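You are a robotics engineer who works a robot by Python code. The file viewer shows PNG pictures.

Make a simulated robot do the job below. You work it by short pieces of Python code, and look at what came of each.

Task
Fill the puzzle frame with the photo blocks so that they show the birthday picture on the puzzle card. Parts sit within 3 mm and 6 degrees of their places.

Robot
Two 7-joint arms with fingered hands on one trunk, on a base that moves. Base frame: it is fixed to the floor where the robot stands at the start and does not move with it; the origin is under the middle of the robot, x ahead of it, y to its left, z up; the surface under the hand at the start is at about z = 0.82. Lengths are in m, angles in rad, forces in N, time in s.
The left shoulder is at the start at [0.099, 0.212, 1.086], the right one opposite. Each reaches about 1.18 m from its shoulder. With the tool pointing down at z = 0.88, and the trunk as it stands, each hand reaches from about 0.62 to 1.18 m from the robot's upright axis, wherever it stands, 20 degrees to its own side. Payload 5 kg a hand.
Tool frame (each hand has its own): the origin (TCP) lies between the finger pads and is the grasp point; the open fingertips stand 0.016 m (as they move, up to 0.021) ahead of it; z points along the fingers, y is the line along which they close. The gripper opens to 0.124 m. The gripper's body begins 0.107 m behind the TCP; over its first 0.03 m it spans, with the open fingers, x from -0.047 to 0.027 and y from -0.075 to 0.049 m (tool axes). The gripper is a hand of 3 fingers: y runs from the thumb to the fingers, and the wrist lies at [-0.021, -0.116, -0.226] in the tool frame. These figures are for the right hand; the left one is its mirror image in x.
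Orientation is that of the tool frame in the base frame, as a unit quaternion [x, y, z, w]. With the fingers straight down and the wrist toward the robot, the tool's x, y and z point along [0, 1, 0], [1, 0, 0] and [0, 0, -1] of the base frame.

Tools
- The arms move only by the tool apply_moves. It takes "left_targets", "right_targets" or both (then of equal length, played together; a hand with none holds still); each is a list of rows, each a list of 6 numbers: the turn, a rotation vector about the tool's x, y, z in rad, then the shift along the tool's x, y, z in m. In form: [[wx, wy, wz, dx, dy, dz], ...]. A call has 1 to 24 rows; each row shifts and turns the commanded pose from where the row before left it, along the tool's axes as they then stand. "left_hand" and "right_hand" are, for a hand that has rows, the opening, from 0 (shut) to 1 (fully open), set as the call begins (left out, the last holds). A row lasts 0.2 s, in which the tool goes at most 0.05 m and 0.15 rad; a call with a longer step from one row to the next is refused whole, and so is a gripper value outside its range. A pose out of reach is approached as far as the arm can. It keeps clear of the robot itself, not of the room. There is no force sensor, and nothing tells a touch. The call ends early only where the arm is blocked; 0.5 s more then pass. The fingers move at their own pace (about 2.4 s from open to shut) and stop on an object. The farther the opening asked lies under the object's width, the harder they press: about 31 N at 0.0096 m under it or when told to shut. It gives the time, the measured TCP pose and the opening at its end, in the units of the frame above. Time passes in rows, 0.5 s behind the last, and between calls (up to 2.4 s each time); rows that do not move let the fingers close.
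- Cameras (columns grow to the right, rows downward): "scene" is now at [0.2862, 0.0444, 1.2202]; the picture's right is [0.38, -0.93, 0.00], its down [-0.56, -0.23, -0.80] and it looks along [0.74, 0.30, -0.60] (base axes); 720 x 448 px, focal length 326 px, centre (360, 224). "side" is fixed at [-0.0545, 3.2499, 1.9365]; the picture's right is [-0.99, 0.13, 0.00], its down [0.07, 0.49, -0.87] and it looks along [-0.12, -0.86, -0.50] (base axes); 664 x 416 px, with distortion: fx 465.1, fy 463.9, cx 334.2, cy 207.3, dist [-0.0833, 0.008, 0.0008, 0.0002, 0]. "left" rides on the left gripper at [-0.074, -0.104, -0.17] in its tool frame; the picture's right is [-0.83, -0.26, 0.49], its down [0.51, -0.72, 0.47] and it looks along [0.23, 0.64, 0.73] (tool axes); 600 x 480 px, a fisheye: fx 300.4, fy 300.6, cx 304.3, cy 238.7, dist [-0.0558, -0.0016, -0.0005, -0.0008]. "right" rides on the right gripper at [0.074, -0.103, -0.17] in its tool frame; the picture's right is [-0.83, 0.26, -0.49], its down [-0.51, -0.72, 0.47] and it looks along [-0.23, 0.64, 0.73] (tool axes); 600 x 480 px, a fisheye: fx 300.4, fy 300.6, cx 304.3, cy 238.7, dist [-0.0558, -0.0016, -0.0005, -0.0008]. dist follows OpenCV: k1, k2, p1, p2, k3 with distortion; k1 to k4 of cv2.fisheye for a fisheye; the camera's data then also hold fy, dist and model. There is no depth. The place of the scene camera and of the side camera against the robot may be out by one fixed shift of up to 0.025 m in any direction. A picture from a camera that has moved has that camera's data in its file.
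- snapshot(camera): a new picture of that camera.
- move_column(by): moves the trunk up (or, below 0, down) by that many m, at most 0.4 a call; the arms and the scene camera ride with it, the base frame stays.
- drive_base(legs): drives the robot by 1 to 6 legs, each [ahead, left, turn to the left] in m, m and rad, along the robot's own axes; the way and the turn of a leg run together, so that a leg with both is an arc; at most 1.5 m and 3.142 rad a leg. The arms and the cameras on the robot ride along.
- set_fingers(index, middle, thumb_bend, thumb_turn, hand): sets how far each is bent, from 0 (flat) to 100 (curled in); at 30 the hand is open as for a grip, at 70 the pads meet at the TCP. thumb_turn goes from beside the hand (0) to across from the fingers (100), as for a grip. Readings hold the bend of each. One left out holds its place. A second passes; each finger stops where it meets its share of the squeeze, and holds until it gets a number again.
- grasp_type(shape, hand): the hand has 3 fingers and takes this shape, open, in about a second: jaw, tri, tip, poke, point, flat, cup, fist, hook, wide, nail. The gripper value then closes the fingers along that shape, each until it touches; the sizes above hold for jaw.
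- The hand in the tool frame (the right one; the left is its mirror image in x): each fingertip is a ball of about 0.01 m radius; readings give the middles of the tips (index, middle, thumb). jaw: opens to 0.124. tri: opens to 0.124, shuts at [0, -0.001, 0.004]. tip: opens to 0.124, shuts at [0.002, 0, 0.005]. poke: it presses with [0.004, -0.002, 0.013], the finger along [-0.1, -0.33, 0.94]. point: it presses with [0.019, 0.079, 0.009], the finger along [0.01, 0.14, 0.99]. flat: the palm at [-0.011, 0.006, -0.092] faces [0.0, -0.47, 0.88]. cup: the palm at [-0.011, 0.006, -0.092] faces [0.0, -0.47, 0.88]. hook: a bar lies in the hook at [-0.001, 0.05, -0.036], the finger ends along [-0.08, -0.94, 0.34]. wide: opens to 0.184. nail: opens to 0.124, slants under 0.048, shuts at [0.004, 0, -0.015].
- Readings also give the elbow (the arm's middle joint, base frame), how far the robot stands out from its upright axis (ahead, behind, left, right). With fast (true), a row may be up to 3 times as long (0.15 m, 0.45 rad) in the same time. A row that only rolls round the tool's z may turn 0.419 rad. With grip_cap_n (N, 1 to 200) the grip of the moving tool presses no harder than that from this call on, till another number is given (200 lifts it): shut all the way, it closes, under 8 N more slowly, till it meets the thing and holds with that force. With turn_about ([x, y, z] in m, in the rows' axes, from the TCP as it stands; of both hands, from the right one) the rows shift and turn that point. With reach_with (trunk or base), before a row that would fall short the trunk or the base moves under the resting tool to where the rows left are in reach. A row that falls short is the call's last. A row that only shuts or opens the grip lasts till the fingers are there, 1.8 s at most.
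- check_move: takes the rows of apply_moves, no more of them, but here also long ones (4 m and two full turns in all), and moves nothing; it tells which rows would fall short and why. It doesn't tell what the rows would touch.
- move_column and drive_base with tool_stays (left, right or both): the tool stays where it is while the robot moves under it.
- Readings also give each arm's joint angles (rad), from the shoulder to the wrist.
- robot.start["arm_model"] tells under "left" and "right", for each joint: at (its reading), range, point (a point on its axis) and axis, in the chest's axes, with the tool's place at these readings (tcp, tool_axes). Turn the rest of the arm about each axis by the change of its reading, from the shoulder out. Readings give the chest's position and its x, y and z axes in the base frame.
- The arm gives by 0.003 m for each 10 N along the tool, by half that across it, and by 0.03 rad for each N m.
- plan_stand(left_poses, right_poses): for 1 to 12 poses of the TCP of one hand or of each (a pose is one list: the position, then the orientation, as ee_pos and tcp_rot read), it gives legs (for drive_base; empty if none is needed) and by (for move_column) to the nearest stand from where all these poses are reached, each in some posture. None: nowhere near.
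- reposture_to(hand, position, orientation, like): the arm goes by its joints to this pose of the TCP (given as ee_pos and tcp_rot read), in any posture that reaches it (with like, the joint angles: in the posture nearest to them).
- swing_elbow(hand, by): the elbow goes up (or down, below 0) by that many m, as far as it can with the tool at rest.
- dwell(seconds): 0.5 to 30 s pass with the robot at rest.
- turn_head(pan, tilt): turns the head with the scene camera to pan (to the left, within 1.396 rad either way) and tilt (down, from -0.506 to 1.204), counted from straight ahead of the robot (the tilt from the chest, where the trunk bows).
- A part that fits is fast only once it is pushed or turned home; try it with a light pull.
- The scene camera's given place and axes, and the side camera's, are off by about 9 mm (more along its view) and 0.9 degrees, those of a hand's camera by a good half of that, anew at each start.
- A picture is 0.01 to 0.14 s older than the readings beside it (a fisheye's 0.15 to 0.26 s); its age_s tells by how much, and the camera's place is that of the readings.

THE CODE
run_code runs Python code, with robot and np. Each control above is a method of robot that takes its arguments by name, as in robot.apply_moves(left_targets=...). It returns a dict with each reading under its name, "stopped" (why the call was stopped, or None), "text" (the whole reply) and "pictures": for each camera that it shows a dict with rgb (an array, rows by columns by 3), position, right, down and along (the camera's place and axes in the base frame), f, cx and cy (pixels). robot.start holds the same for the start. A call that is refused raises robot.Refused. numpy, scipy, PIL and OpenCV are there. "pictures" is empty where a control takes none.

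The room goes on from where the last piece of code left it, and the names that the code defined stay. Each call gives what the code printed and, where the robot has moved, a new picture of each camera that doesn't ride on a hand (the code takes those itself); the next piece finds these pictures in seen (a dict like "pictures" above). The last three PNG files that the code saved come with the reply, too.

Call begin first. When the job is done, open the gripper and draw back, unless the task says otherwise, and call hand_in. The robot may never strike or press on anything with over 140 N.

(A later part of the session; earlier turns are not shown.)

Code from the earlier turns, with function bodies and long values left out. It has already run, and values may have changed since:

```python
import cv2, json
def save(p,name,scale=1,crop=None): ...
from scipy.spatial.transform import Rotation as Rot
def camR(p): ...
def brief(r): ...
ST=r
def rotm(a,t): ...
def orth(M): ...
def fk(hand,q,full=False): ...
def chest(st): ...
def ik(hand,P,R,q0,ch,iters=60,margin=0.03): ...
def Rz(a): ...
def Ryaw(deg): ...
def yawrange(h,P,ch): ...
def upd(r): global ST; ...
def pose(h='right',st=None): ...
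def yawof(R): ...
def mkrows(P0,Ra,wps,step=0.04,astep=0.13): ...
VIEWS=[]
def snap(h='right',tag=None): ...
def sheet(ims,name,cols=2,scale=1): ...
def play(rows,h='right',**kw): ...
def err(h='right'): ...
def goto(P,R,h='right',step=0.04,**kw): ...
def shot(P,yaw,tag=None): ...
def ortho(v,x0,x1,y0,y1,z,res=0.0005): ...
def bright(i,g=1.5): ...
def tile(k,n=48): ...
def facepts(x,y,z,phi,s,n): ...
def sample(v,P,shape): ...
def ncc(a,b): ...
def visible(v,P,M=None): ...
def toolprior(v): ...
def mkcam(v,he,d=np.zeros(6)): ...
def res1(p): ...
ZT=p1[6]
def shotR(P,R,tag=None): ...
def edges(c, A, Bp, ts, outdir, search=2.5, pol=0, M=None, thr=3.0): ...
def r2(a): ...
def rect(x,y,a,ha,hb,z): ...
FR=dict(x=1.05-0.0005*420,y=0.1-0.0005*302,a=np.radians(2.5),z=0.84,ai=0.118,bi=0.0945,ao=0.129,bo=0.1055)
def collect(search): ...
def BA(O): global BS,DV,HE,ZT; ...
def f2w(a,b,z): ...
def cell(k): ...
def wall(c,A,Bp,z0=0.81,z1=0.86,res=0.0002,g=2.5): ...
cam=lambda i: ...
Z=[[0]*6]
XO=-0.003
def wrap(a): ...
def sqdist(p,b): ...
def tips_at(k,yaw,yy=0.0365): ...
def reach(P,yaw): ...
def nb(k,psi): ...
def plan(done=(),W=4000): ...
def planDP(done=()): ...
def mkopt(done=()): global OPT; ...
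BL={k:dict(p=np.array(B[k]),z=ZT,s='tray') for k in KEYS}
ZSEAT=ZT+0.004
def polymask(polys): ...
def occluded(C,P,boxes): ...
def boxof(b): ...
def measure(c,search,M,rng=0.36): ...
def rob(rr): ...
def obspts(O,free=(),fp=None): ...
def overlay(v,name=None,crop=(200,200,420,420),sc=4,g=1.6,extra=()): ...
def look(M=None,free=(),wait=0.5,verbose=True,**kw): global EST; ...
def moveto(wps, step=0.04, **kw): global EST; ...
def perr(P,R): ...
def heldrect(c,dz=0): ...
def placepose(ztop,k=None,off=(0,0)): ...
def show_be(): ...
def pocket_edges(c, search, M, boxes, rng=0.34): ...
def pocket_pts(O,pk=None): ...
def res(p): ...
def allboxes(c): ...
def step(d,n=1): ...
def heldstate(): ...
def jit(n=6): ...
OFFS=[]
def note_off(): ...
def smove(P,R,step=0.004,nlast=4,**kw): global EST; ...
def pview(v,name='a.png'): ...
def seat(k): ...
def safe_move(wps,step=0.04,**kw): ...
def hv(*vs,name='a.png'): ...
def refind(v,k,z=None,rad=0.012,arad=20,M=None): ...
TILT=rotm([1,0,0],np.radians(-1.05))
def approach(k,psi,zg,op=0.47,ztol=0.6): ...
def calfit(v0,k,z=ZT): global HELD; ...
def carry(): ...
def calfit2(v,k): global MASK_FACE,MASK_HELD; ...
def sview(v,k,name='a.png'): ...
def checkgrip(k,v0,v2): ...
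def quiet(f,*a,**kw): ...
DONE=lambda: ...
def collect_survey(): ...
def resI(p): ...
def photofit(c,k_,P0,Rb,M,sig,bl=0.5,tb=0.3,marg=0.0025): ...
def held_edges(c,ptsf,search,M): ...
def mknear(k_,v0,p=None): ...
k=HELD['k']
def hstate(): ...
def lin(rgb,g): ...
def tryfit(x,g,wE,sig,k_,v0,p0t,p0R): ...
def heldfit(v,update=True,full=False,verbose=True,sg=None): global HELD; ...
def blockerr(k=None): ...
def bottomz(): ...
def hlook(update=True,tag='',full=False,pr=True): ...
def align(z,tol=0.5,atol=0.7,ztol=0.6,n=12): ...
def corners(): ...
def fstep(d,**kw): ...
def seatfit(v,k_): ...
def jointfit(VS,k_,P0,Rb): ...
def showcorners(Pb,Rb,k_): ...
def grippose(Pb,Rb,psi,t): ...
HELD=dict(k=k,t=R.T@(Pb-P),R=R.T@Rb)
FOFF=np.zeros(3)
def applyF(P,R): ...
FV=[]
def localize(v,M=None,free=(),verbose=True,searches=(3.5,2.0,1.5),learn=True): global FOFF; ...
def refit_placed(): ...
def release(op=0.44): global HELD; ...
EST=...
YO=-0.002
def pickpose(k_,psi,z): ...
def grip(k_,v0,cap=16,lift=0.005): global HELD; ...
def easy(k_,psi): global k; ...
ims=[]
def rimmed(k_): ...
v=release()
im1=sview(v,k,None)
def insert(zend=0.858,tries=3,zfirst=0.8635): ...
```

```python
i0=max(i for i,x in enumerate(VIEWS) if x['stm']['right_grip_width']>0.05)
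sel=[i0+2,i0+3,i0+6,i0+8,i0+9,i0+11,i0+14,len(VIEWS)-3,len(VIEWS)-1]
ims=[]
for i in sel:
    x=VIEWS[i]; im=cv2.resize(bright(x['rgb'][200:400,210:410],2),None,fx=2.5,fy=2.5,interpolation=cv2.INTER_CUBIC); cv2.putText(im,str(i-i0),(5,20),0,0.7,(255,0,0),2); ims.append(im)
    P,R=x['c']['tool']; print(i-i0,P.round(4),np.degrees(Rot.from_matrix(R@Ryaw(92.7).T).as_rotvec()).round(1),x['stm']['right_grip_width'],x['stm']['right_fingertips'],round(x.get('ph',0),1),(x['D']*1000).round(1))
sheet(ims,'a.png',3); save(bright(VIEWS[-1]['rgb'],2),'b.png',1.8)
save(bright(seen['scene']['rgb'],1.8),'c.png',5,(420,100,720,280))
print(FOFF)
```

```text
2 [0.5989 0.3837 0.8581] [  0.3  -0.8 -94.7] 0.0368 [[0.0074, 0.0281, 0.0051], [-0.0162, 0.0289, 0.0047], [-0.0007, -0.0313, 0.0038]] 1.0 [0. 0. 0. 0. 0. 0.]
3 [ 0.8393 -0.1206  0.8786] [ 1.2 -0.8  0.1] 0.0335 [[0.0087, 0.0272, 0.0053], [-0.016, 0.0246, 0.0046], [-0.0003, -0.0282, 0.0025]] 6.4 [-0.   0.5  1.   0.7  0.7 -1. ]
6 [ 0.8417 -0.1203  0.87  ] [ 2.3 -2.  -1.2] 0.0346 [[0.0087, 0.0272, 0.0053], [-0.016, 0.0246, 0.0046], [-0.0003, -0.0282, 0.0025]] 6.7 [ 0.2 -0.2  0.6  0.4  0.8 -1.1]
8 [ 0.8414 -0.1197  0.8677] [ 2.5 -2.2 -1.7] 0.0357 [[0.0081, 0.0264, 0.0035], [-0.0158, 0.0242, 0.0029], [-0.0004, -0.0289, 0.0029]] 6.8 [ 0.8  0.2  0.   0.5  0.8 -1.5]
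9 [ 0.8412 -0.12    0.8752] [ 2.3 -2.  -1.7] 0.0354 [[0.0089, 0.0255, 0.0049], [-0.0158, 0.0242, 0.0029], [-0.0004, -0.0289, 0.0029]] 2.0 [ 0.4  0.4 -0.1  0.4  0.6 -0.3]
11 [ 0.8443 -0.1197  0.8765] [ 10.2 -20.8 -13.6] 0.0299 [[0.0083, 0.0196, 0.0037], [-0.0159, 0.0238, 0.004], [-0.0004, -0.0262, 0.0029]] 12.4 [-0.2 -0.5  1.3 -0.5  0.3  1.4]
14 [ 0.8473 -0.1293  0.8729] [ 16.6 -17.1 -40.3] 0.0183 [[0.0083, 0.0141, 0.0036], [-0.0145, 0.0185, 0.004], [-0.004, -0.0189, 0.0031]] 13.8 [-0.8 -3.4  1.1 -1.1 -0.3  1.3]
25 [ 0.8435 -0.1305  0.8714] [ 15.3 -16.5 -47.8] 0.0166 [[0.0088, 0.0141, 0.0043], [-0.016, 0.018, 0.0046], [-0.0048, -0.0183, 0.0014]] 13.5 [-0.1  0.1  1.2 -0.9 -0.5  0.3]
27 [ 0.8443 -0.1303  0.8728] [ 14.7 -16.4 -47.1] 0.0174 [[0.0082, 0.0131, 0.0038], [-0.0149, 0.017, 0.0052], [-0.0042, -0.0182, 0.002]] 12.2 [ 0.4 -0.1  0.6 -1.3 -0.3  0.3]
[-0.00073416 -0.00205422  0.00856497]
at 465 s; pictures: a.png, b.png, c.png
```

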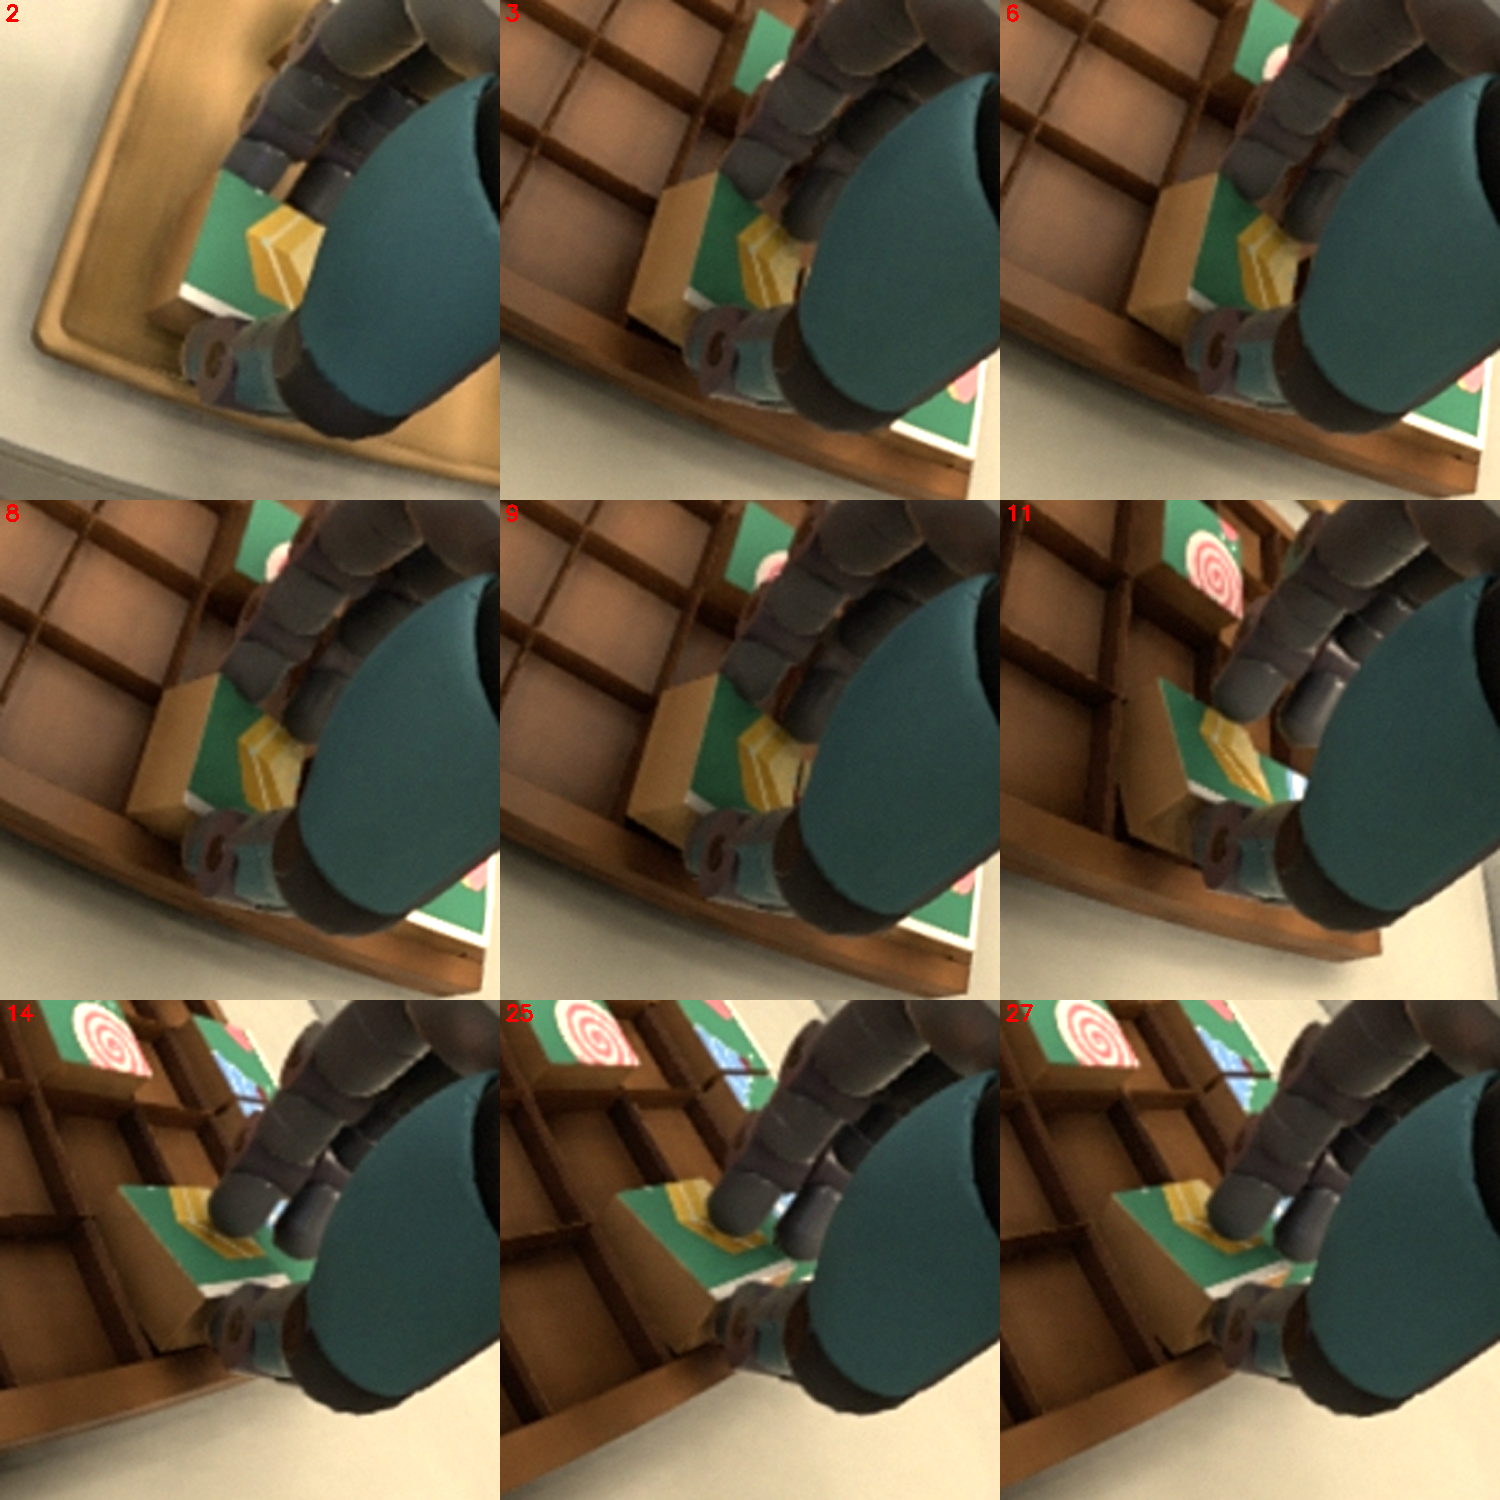

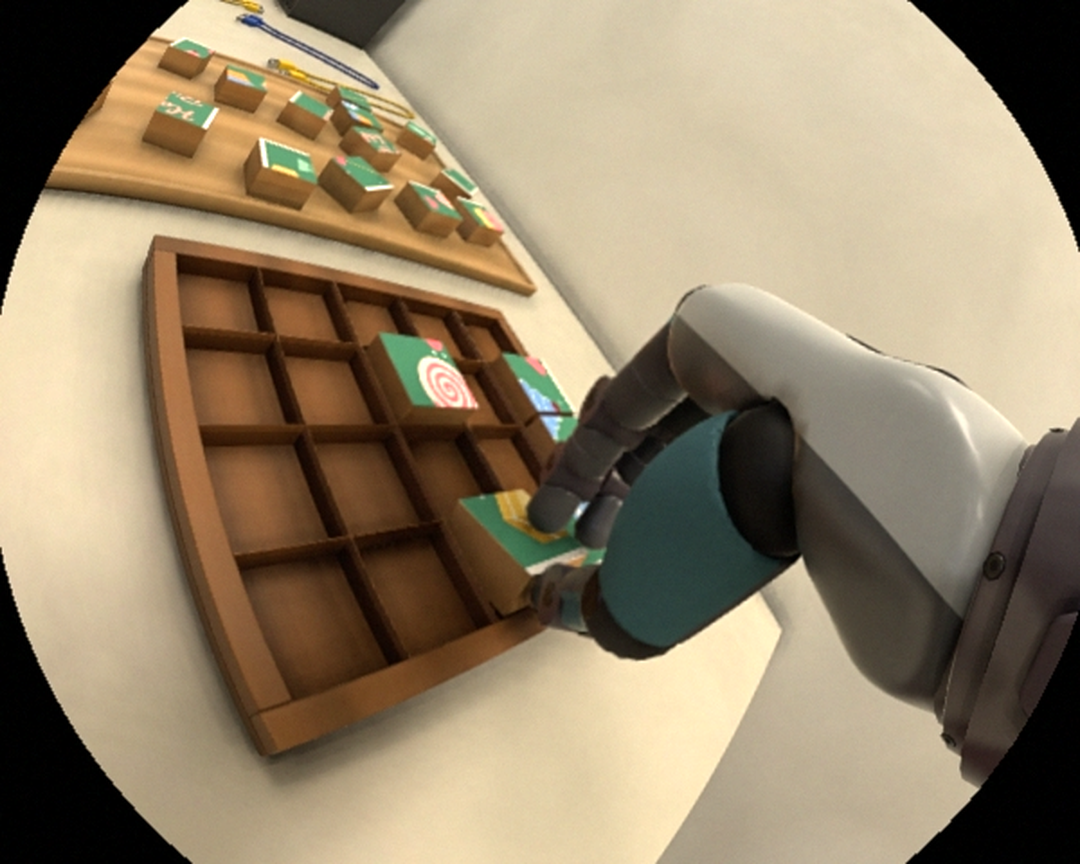

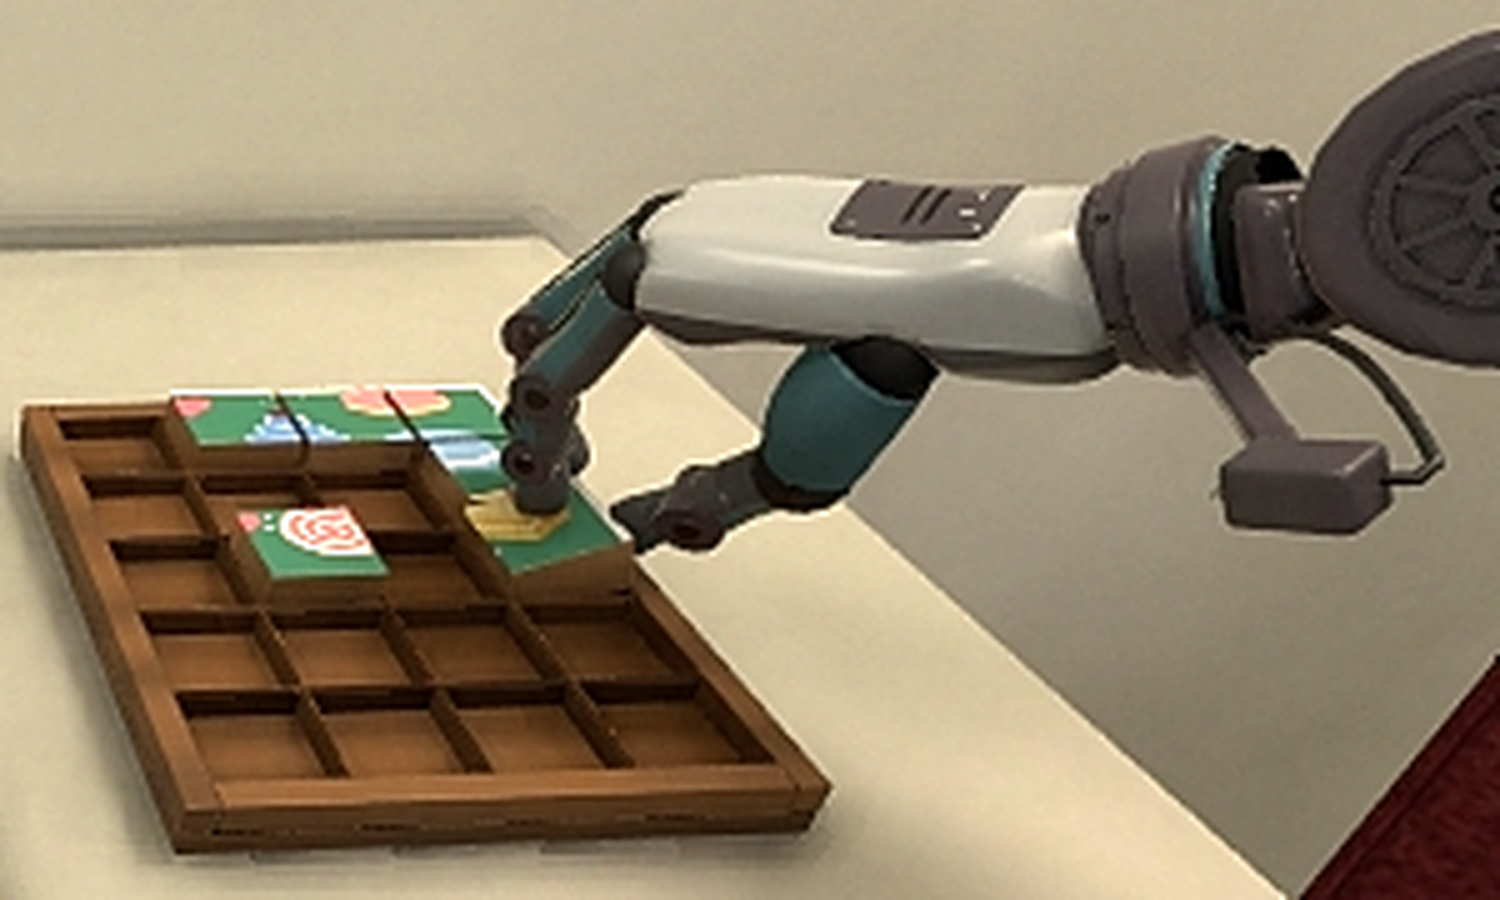

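```python
play(Z,right_hand=0.3); HELD=None; BL[k]['s']='stuck'
P,R=EST; moveto([(P+[0,0,0.03],R)],step=0.006)
ck=cell(k)
safe_move([(np.r_[ck+[0,0.0],0.915],Ryaw(90))],right_hand=0.47)
VS=[]
for P,y in [([ck[0]+0.04,ck[1]+0.0,0.9],90),([ck[0]+0.02,ck[1]-0.03,0.9],0),([ck[0]-0.05,ck[1]-0.06,0.9],-70)]:
    safe_move([(np.array(P),Ryaw(y))]); VS.append(look())
sheet([bright(x['rgb'],2) for x in VS],'a.png',2,1.3)
```

```text
loc n 137 71 med 0.15 D [-0.5  0.6 -0.  -0.  -0.1  0.8] 
  loc n 241 82 med 0.11 D [-0.1 -0.   0.5 -0.7 -0.1  1.1] {(2, 1): 0.6}
  loc n 179 57 med 0.19 D [ 0.7  0.6  0.4 -0.6  1.   2.3]
at 479 s; pictures: scene, side, a.png
```

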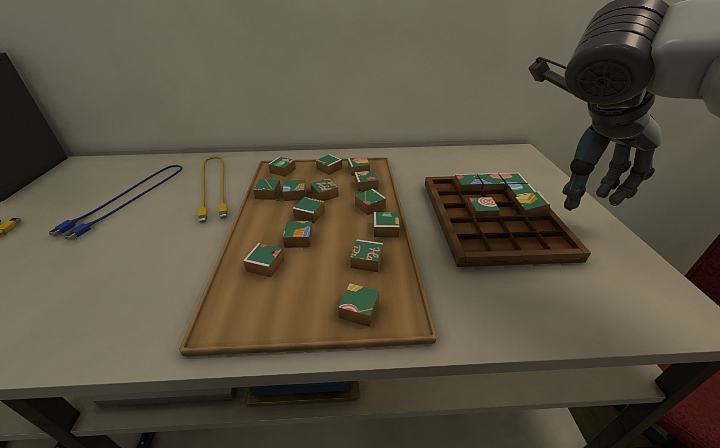

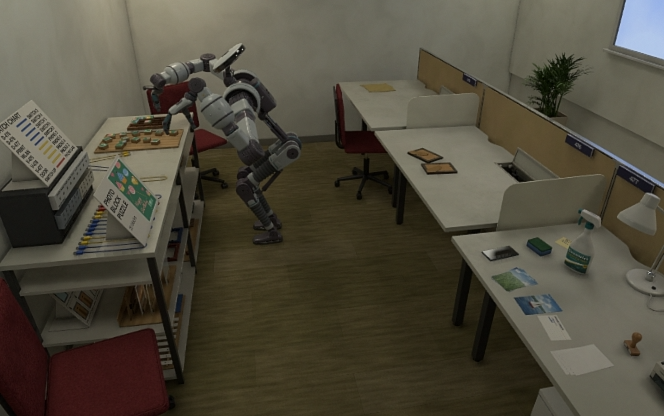

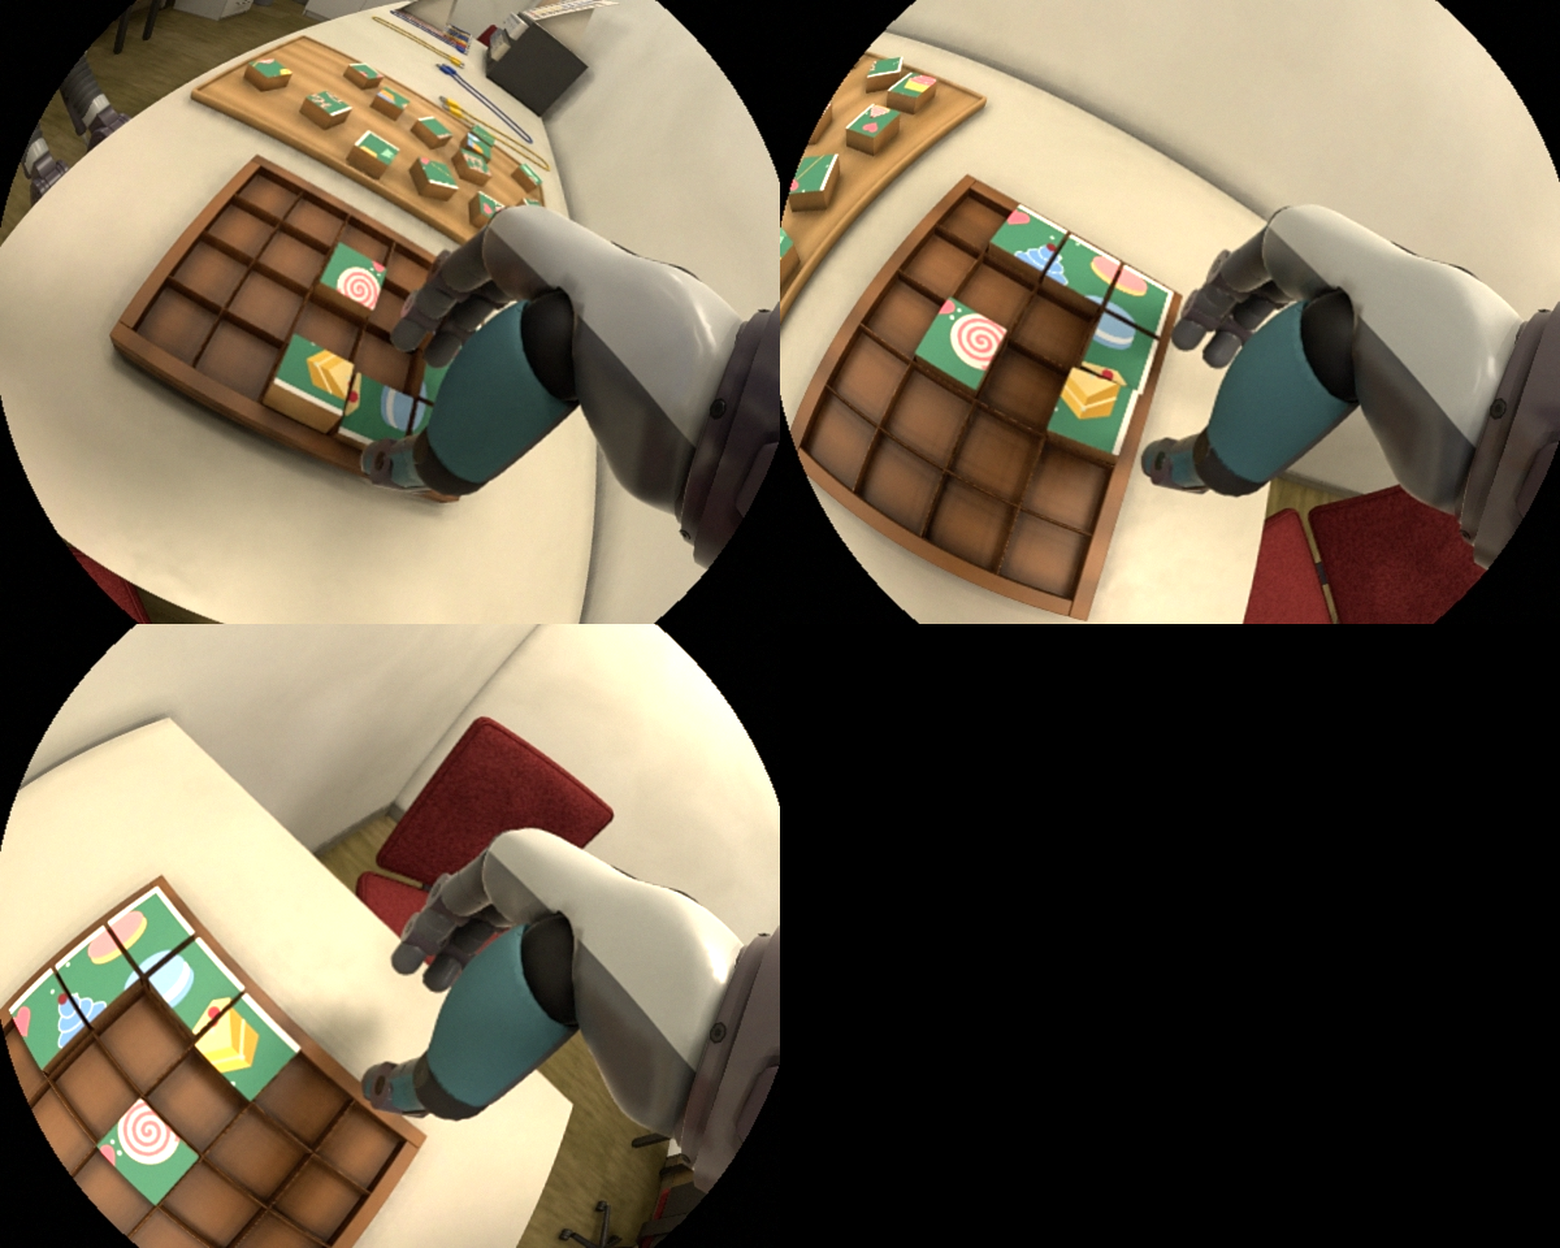

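```python
best=None
for tx in (-16,-12):
    Rb0=Rz(FR['a'])@rotm([1,0,0],np.radians(tx))
    o=jointfit(VS,k,np.r_[ck+[0,0.005],0.861],Rb0); print(o[2:])
    if best is None or o[2]<best[2]: best=o
Pb,Rb=best[:2]; showcorners(Pb,Rb,k)
def togrip(k_,Pb,Rb,psi,t=0.001):
    global HELD
    P,R=EST
    safe_move([(np.r_[P[:2],0.91],R),grippose(Pb,Rb,psi,0.05),(*grippose(Pb,Rb,psi,0.028),0.01)],right_hand=0.47)
    v=look(); OFFS.clear(); note_off()
    for tt in (0.018,0.009,t):
        smove(*grippose(Pb,Rb,psi,tt)); v=look(verbose=False); note_off(); print(perr(*grippose(Pb,Rb,psi,tt)))
    P,R=EST; HELD=dict(k=k_,t=R.T@(Pb-P),R=R.T@Rb); heldfit(v,False,True); return v
if best[2]<2.5:
    v=togrip(k,Pb,Rb,90,0.0); pview(v)
```

```text
(np.float64(2.584456414938346), 3)
(np.float64(2.5844564160724306), 3)
[-15.3   0.9   0.4]
[[ 21.4  20.4 832. ]
 [ 21.8 -21.7 843.6]
 [-21.8 -21.9 844.3]
 [-22.2  20.2 832.8]]
at 479 s; pictures: none, as the robot has not moved
```

```python
v=togrip(k,Pb,Rb,90,-0.001); pview(v)
```

```text
loc n 92 64 med 0.08 D [ 0.3  0.1  0.5 -0.2  0.   2.1] 
(array([ 1.2 , -1.2 ,  0.06]), array([ 0.07, -0.04, -0.12]))
(array([ 0.32, -2.04,  0.84]), array([-0.37, -0.01,  0.37]))
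(array([-0.43, -0.71, -0.06]), array([-0.35, -0.  ,  0.35]))
  held n 16 med 0.13 photo 1.1 shift [ 0.64 -0.39 -0.19] [0.13 0.   0.78] sd [0.59 0.81 1.31 0.9  0.95 0.45]
at 491 s; pictures: scene, side, a.png
```

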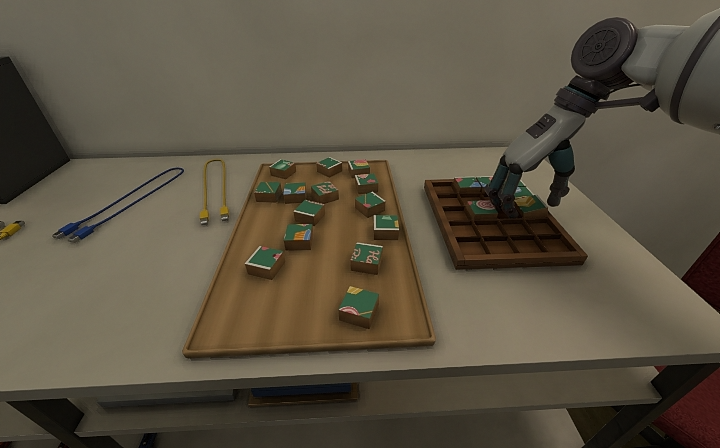

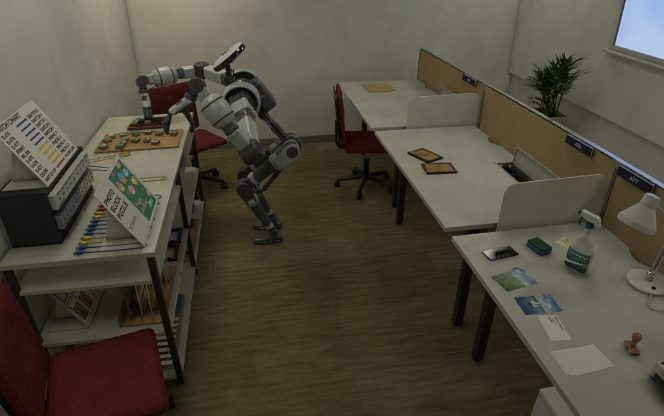

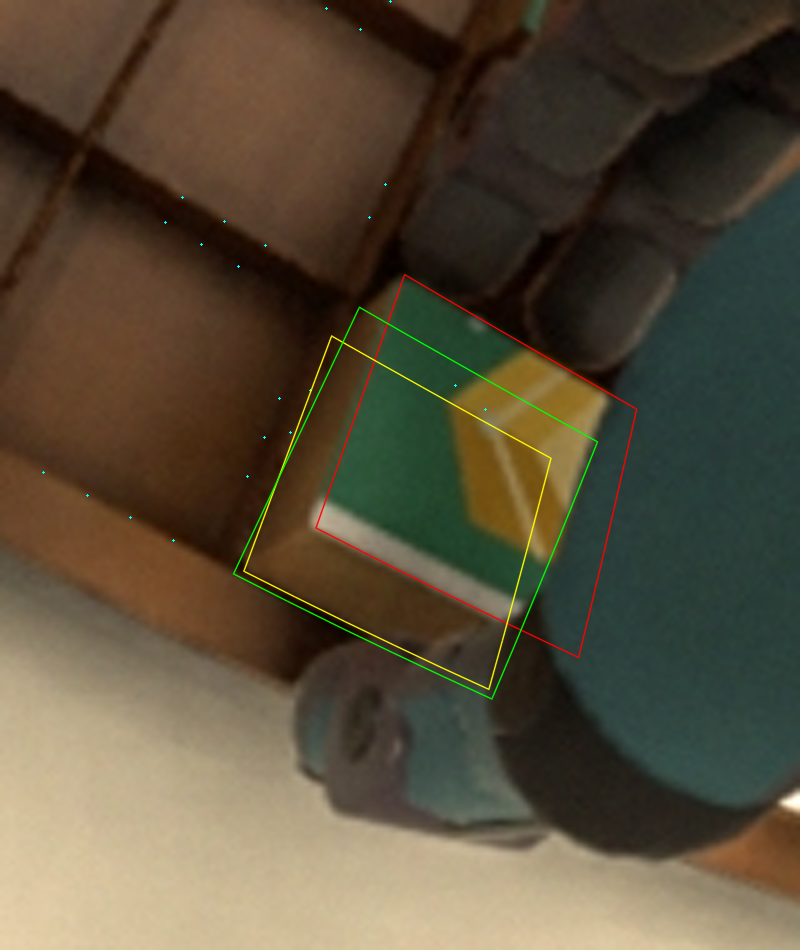

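```python
def hlook(update=True,tag='',full=False,pr=True):
    v=look(verbose=False); keep=(HELD['t'],HELD['R']); p,m=heldfit(v,update,full,verbose=False); e,a=blockerr()
    if pr: print(tag,e.round(2),a.round(1),'| hand',(p[:3]*1000).round(2),np.degrees(p[3:]).round(1),'e%.2f p%.1f'%(m,v['ph']),'w',ST['right_grip_width'])
    if v['ph']>2.9 or np.abs(p[3:5]).max()>0.12 or ST['right_grip_width']<0.034:
        HELD['t'],HELD['R']=keep; pview(v); print(v['ph'],p,ST['right_grip_width']); raise RuntimeError('held block fit poor')
    v['hs']=p; return v,e,a
heldfit(v,True)
play(Z,right_hand=0.31,grip_cap_n=200); play(Z*2); BL[k]['s']='held'
v,e,a=hlook(True,'gripped'); print(ST['right_fingertips'])
fstep([0,0,20],step=0.003); v,e,a=hlook(True,'lifted')
moveto([placepose(0.88)]); v,e,a=hlook(True,'level'); heldfit(v,False,True); OFFS.clear(); note_off()
for i in range(4):
    smove(*placepose(0.878-i*0.001)); v,e,a=hlook(); note_off()
print(HELD['t'],ST['right_fingertips'])
```

```text
held n 16 med 0.13 photo 1.1 shift [ 0.55 -0.27 -0.01] [ 0.02 -0.01  0.76] sd [0.15 0.19 0.29 0.47 0.55 0.36]
gripped [ -3.6   -8.83 864.92] [-14.7   0.5  -2.7] | hand [ 2.78 -9.11  0.1 ] [-0.6 -0.1  2. ] e2.44 p1.8 w 0.0357
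[[0.0096, 0.027, 0.0059], [-0.0149, 0.0286, 0.0054], [0.0003, -0.0302, 0.0041]]
lifted [ -6.86 -11.94 883.67] [-16.5   1.   -0.6] | hand [ 3.88 -1.73  0.03] [ 1.8  0.2 -2.1] e1.18 p6.1 w 0.038
6.050630840315985 [ 0.00387909 -0.00173314  0.00003022  0.03103248  0.00281635 -0.03703644] 0.038
Traceback (most recent call last):
  File "code62", line 11, in <module>
    fstep([0,0,20],step=0.003); v,e,a=hlook(True,'lifted')
                                      ~~~~~^^^^^^^^^^^^^^^
  File "code62", line 6, in hlook
    HELD['t'],HELD['R']=keep; pview(v); print(v['ph'],p,ST['right_grip_width']); raise RuntimeError('held block fit poor')
                                                                                 ^^^^^^^^^^^^^^^^^^^^^^^^^^^^^^^^^^^^^^^^^
RuntimeError: held block fit poor
at 496 s; pictures: scene, side, a.png
```

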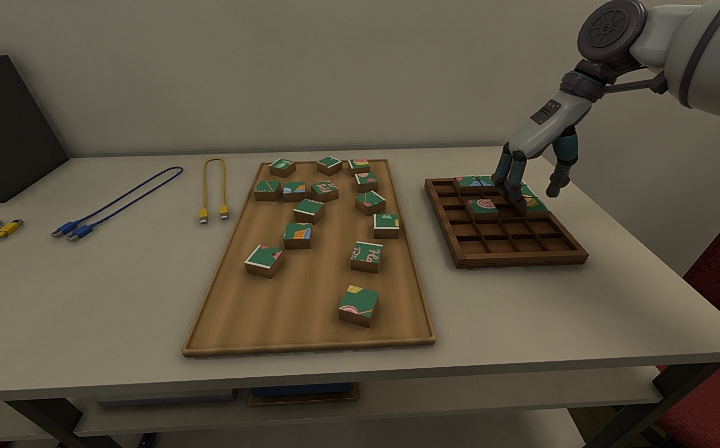

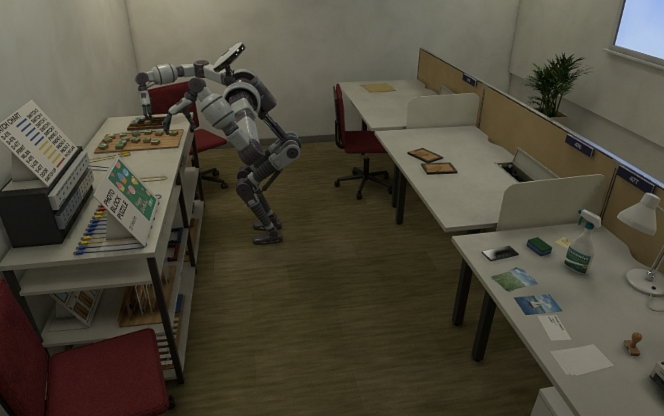

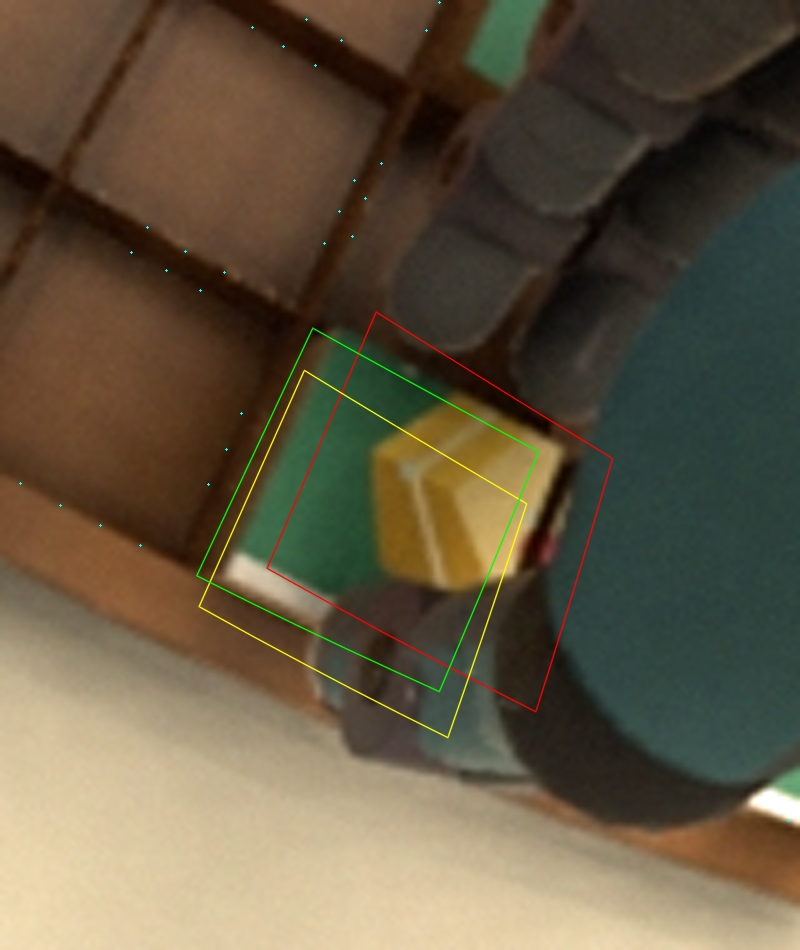

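```python
HELD=None; play(Z,right_hand=0.47)
BL[k].update(s='placed',p=np.r_[ck,FR['a']],z=ZSEAT,since=len(FV))
VS=[]
for P,y in [([ck[0]+0.04,ck[1]+0.0,0.9],90),([ck[0]+0.02,ck[1]-0.03,0.9],0)]:
    safe_move([(np.array(P),Ryaw(y))]); VS.append(look(free=[k])); print(seat(k),seatfit(VS[-1],k))
Pb,Rb,s,n=jointfit(VS,k,np.r_[ck,ZSEAT],Rz(FR['a'])); showcorners(Pb,Rb,k); refit_placed(); print({k_:seat(k_) for k_ in DONE()},FOFF)
save(bright(ortho(VS[-1]['c'],0.7,0.98,-0.17,0.07,ZSEAT,0.0003),2),'a.png')
```

```text
loc n 143 55 med 0.15 D [-0.1 -0.3  0.4  0.6  0.5 -2.9] 
[-0.28 -0.41  0.44] (array([0.3, 2. , 1.8]), np.float64(2.1))
  loc n 264 75 med 0.11 D [-0.5 -0.3 -0.5  0.5  0.5 -0.3] 
[ 0.02 -0.28  0.37] (array([ 0.2, -1.2,  0.2]), np.float64(3.2))
[0.8 0.2 0.9]
[[ 21.7  22.3 832.1]
 [ 22.4 -21.4 831.5]
 [-21.3 -22.1 831.7]
 [-21.9  21.6 832.3]]
{(0, 1): array([ 0.32, -0.35,  0.43]), (0, 2): array([-0.38,  0.35,  0.13]), (0, 3): array([-0.01,  0.27,  0.36]), (1, 3): array([-0.5 ,  0.09,  0.33]), (2, 1): array([0.23, 0.6 , 0.55]), (2, 3): array([-0.12, -0.34,  0.27])} [-0.00060904 -0.00190672  0.00973606]
at 502 s; pictures: scene, side, a.png
```

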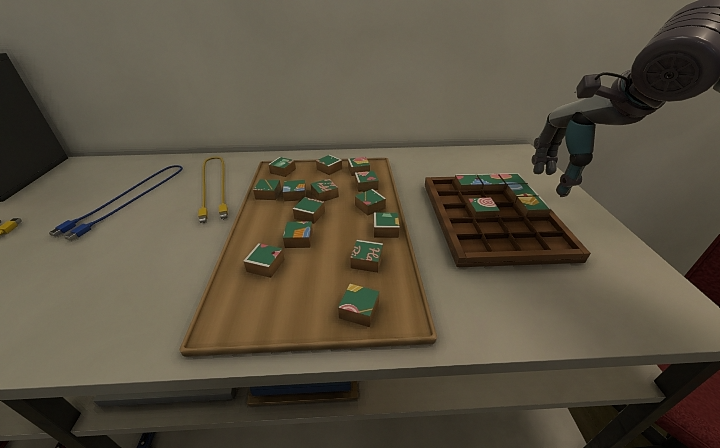

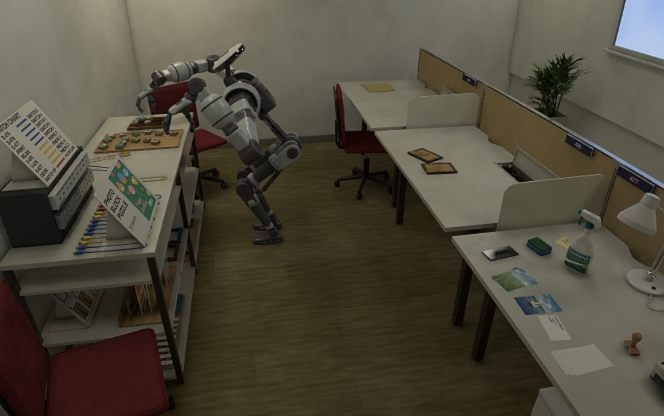

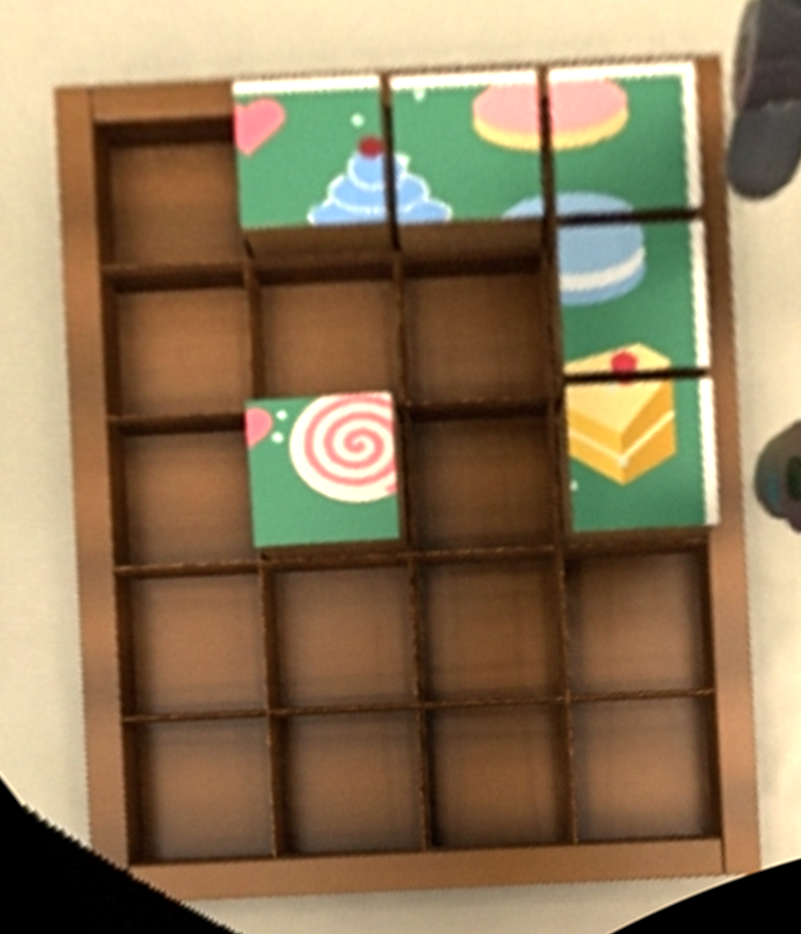

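```python
def grip(k_,v0,op=0.31,cap=200,lift=0.005):
    global HELD
    mknear(k_,v0)
    play(Z,right_hand=op,grip_cap_n=cap); play(Z*2)
    BL[k_]['s']='held'
    v=look(verbose=False); P,R=EST; HELD=dict(k=k_,t=R.T@(np.r_[BL[k_]['p'][:2],ZT]-P),R=R.T@Rz(BL[k_]['p'][2]))
    heldfit(v,verbose=False); heldfit(v,verbose=False); print('  width',ST['right_grip_width'],'t',(HELD['t']*1000).round(2),'p %.1f'%v['ph'],ST['right_fingertips'])
    moveto([(P+[0,0,lift],R)],step=0.004)
    v2=look(verbose=False); p,m=heldfit(v2,False,True)
    if abs(p[2])>0.0015 or np.abs(p[3:5]).max()>0.045 or ST['right_grip_width']<0.033 or v2['ph']>3: hv(v,v2); raise RuntimeError('bad grip')
    heldfit(v2,verbose=False)
    return v,v2
mkopt(DONE()); SEQ=planDP(DONE()); print(SEQ)
k,psi=(2,2),0
v0=approach(k,psi,ZT-0.0023,ztol=0.9); localize(v0)
v1,v2=grip(k,v0)
P,R=EST
for dy in (20,-15,15,0):
    moveto([(P+[0.0,0,0.002],Rz(np.radians(dy))@R)]); v=look(verbose=False); heldfit(v,False,True); print(ST['right_grip_width'])
hv(v1,v)
```

```text
cost 54.02702835451234
[((2, 2), 0, 71, 0), ((3, 1), -90, 29, 0), ((3, 0), 0, -103, 0), ((4, 0), -90, 47, 0), ((4, 2), 90, -25, 0), ((4, 3), 0, -91, 0), ((3, 3), 90, -79, 0), ((4, 1), 0, -23, 1), ((1, 1), 90, 0, 0), ((1, 0), 0, 12, 0), ((0, 0), -90, -18, 1), ((2, 0), 90, -55, 1), ((3, 2), 0, -4, 2), ((1, 2), 90, -83, 2)]
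at grip (2, 2) (array([ 0.26, -0.2 ,  0.01]), array([ 0.03, -0.37, -0.15]))
  loc n 13 0 med 0.11 D [-0.2 -0.5  0.2 -0.  -0.2  0.5] 
  width 0.0406 t [-2.93 -1.45 -2.42] p 1.1 [[0.0088, 0.0276, 0.005], [-0.0157, 0.0288, 0.0059], [-0.0003, -0.0326, 0.0025]]
  held n 15 med 0.14 photo 1.1 shift [-0.08 -0.64  0.03] [0.03 1.53 0.87] sd [0.63 0.98 1.46 1.08 1.18 0.66]
  held n 14 med 0.22 photo 1.1 shift [ 0.1  -0.34 -0.12] [ 0.36  0.77 -0.36] sd [0.64 0.99 1.49 1.13 1.3  0.69]
0.0392
  held n 15 med 0.15 photo 1.5 shift [ 0.18 -0.15 -0.18] [ 0.97  0.58 -0.39] sd [0.61 0.95 1.41 0.96 1.08 0.59]
0.04
  held n 15 med 0.29 photo 1.2 shift [ 0.02 -0.11  0.07] [1.63 0.04 0.04] sd [0.63 0.98 1.47 1.06 1.31 0.65]
0.04
  held n 15 med 0.13 photo 1.2 shift [ 0.32 -0.56 -0.36] [ 1.47  1.5  -0.28] sd [0.62 0.97 1.45 1.03 1.04 0.64]
0.04
at 521 s; pictures: scene, side, a.png
```

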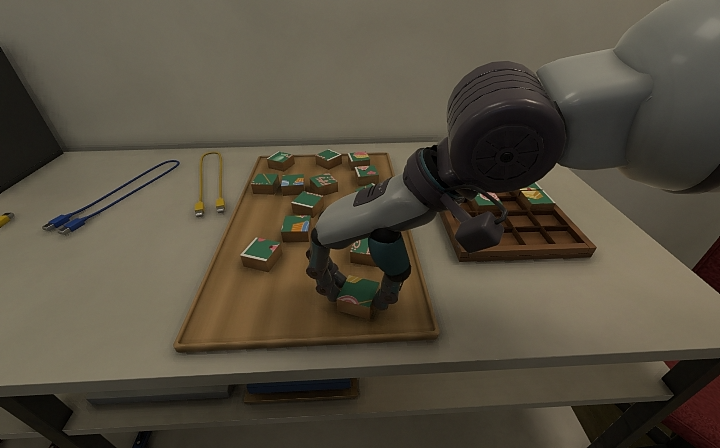

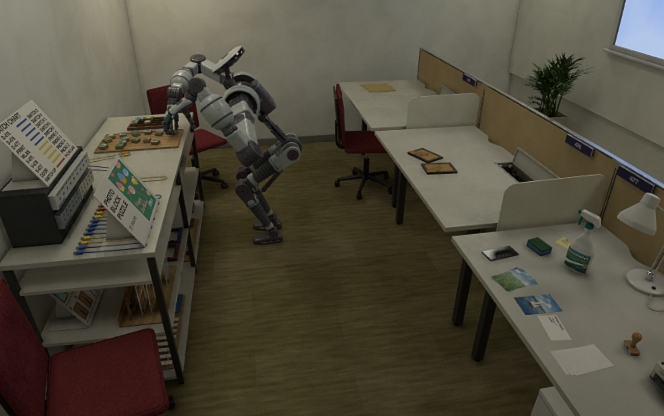

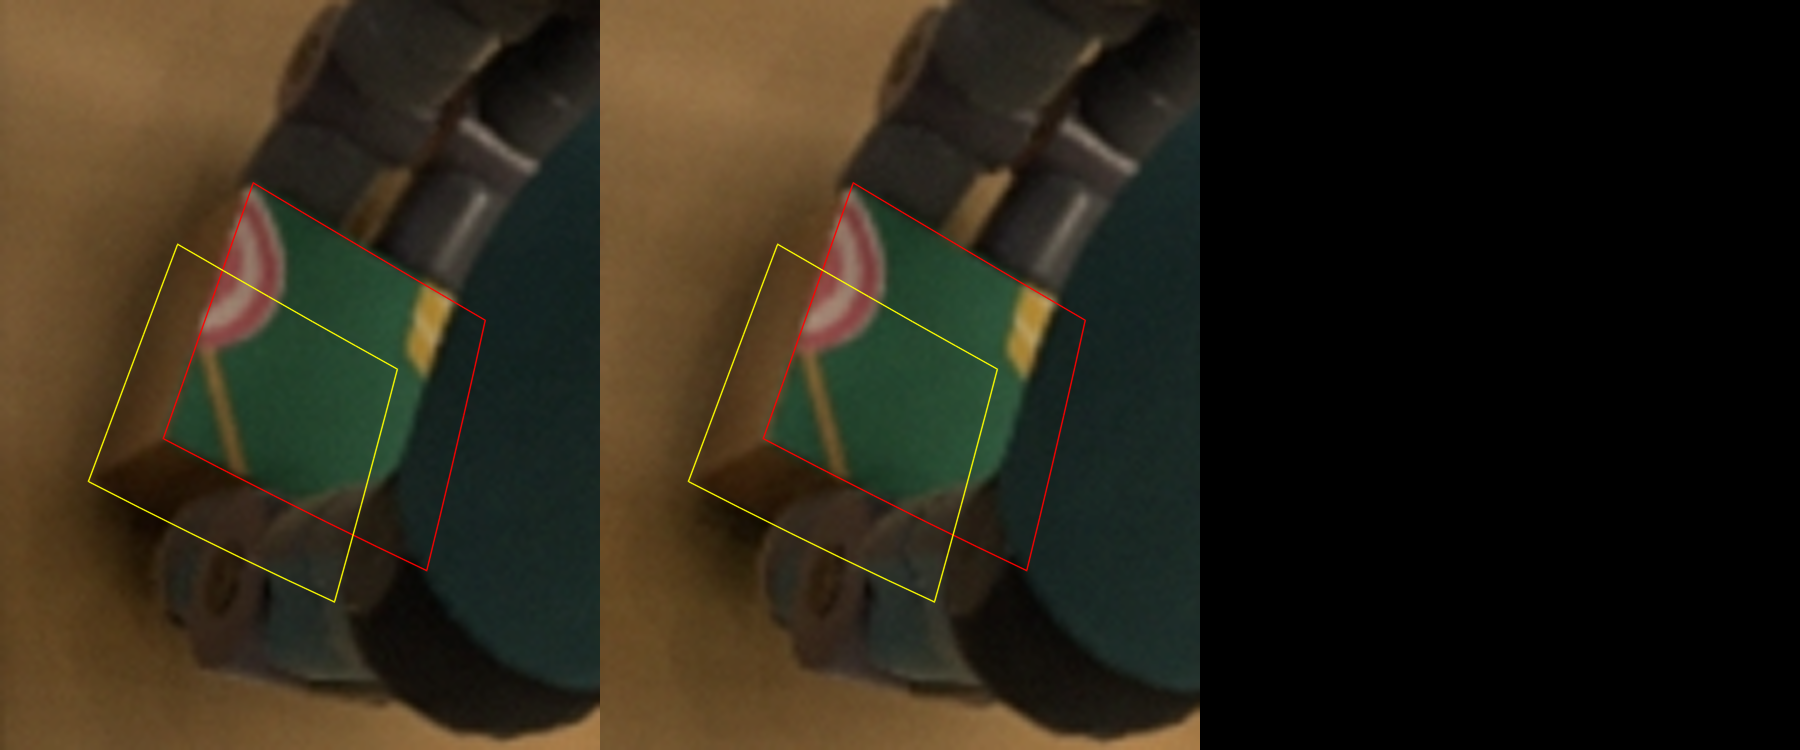

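```python
def carry():
    P,R=EST
    moveto([(np.r_[P[:2],0.902],R)],step=0.012)
    Pt,Rt=placepose(0.902); w=Rot.from_matrix(R.T@Rt).as_rotvec()
    Pm=np.r_[max(0.72,(P[0]+Pt[0])/2),min(P[1],0.17),0.902]
    safe_move([(Pm,R@Rot.from_rotvec(w*0.6).as_matrix())],step=0.025); hlook(pr=False)
    safe_move([placepose(0.90),(*placepose(0.882),0.01)],step=0.025)
    v,e,a=hlook(tag='hover'); OFFS.clear(); note_off(); return v,e,a
carry(); v=insert(0.860); pview(v)
```

```text
hover [  0.44  -2.1  880.91] [-0.1 -0.1  0.4] | hand [0.06 0.09 0.02] [-0.  0. -0.] e0.22 p1.5 w 0.04
 aligned 7 [ -0.39   0.13 866.37] [ 0.   0.2 -0.1]
  cmd 863.5 [ -0.44   0.18 862.77] free [ -1.    0.5 862.6] [ 0.8  1.3 -0.8] hand [ 0.  -0.2  0.2] [1.1 0.7 0.7]
  cmd 861.5 [ -0.5   -0.58 860.77] free [ -1.1  -0.3 860.6] [ 0.9  1.3 -0.8] hand [ 0.1 -0.2  0.2] [1.  0.9 0.7]
at 541 s; pictures: scene, side, a.png
```

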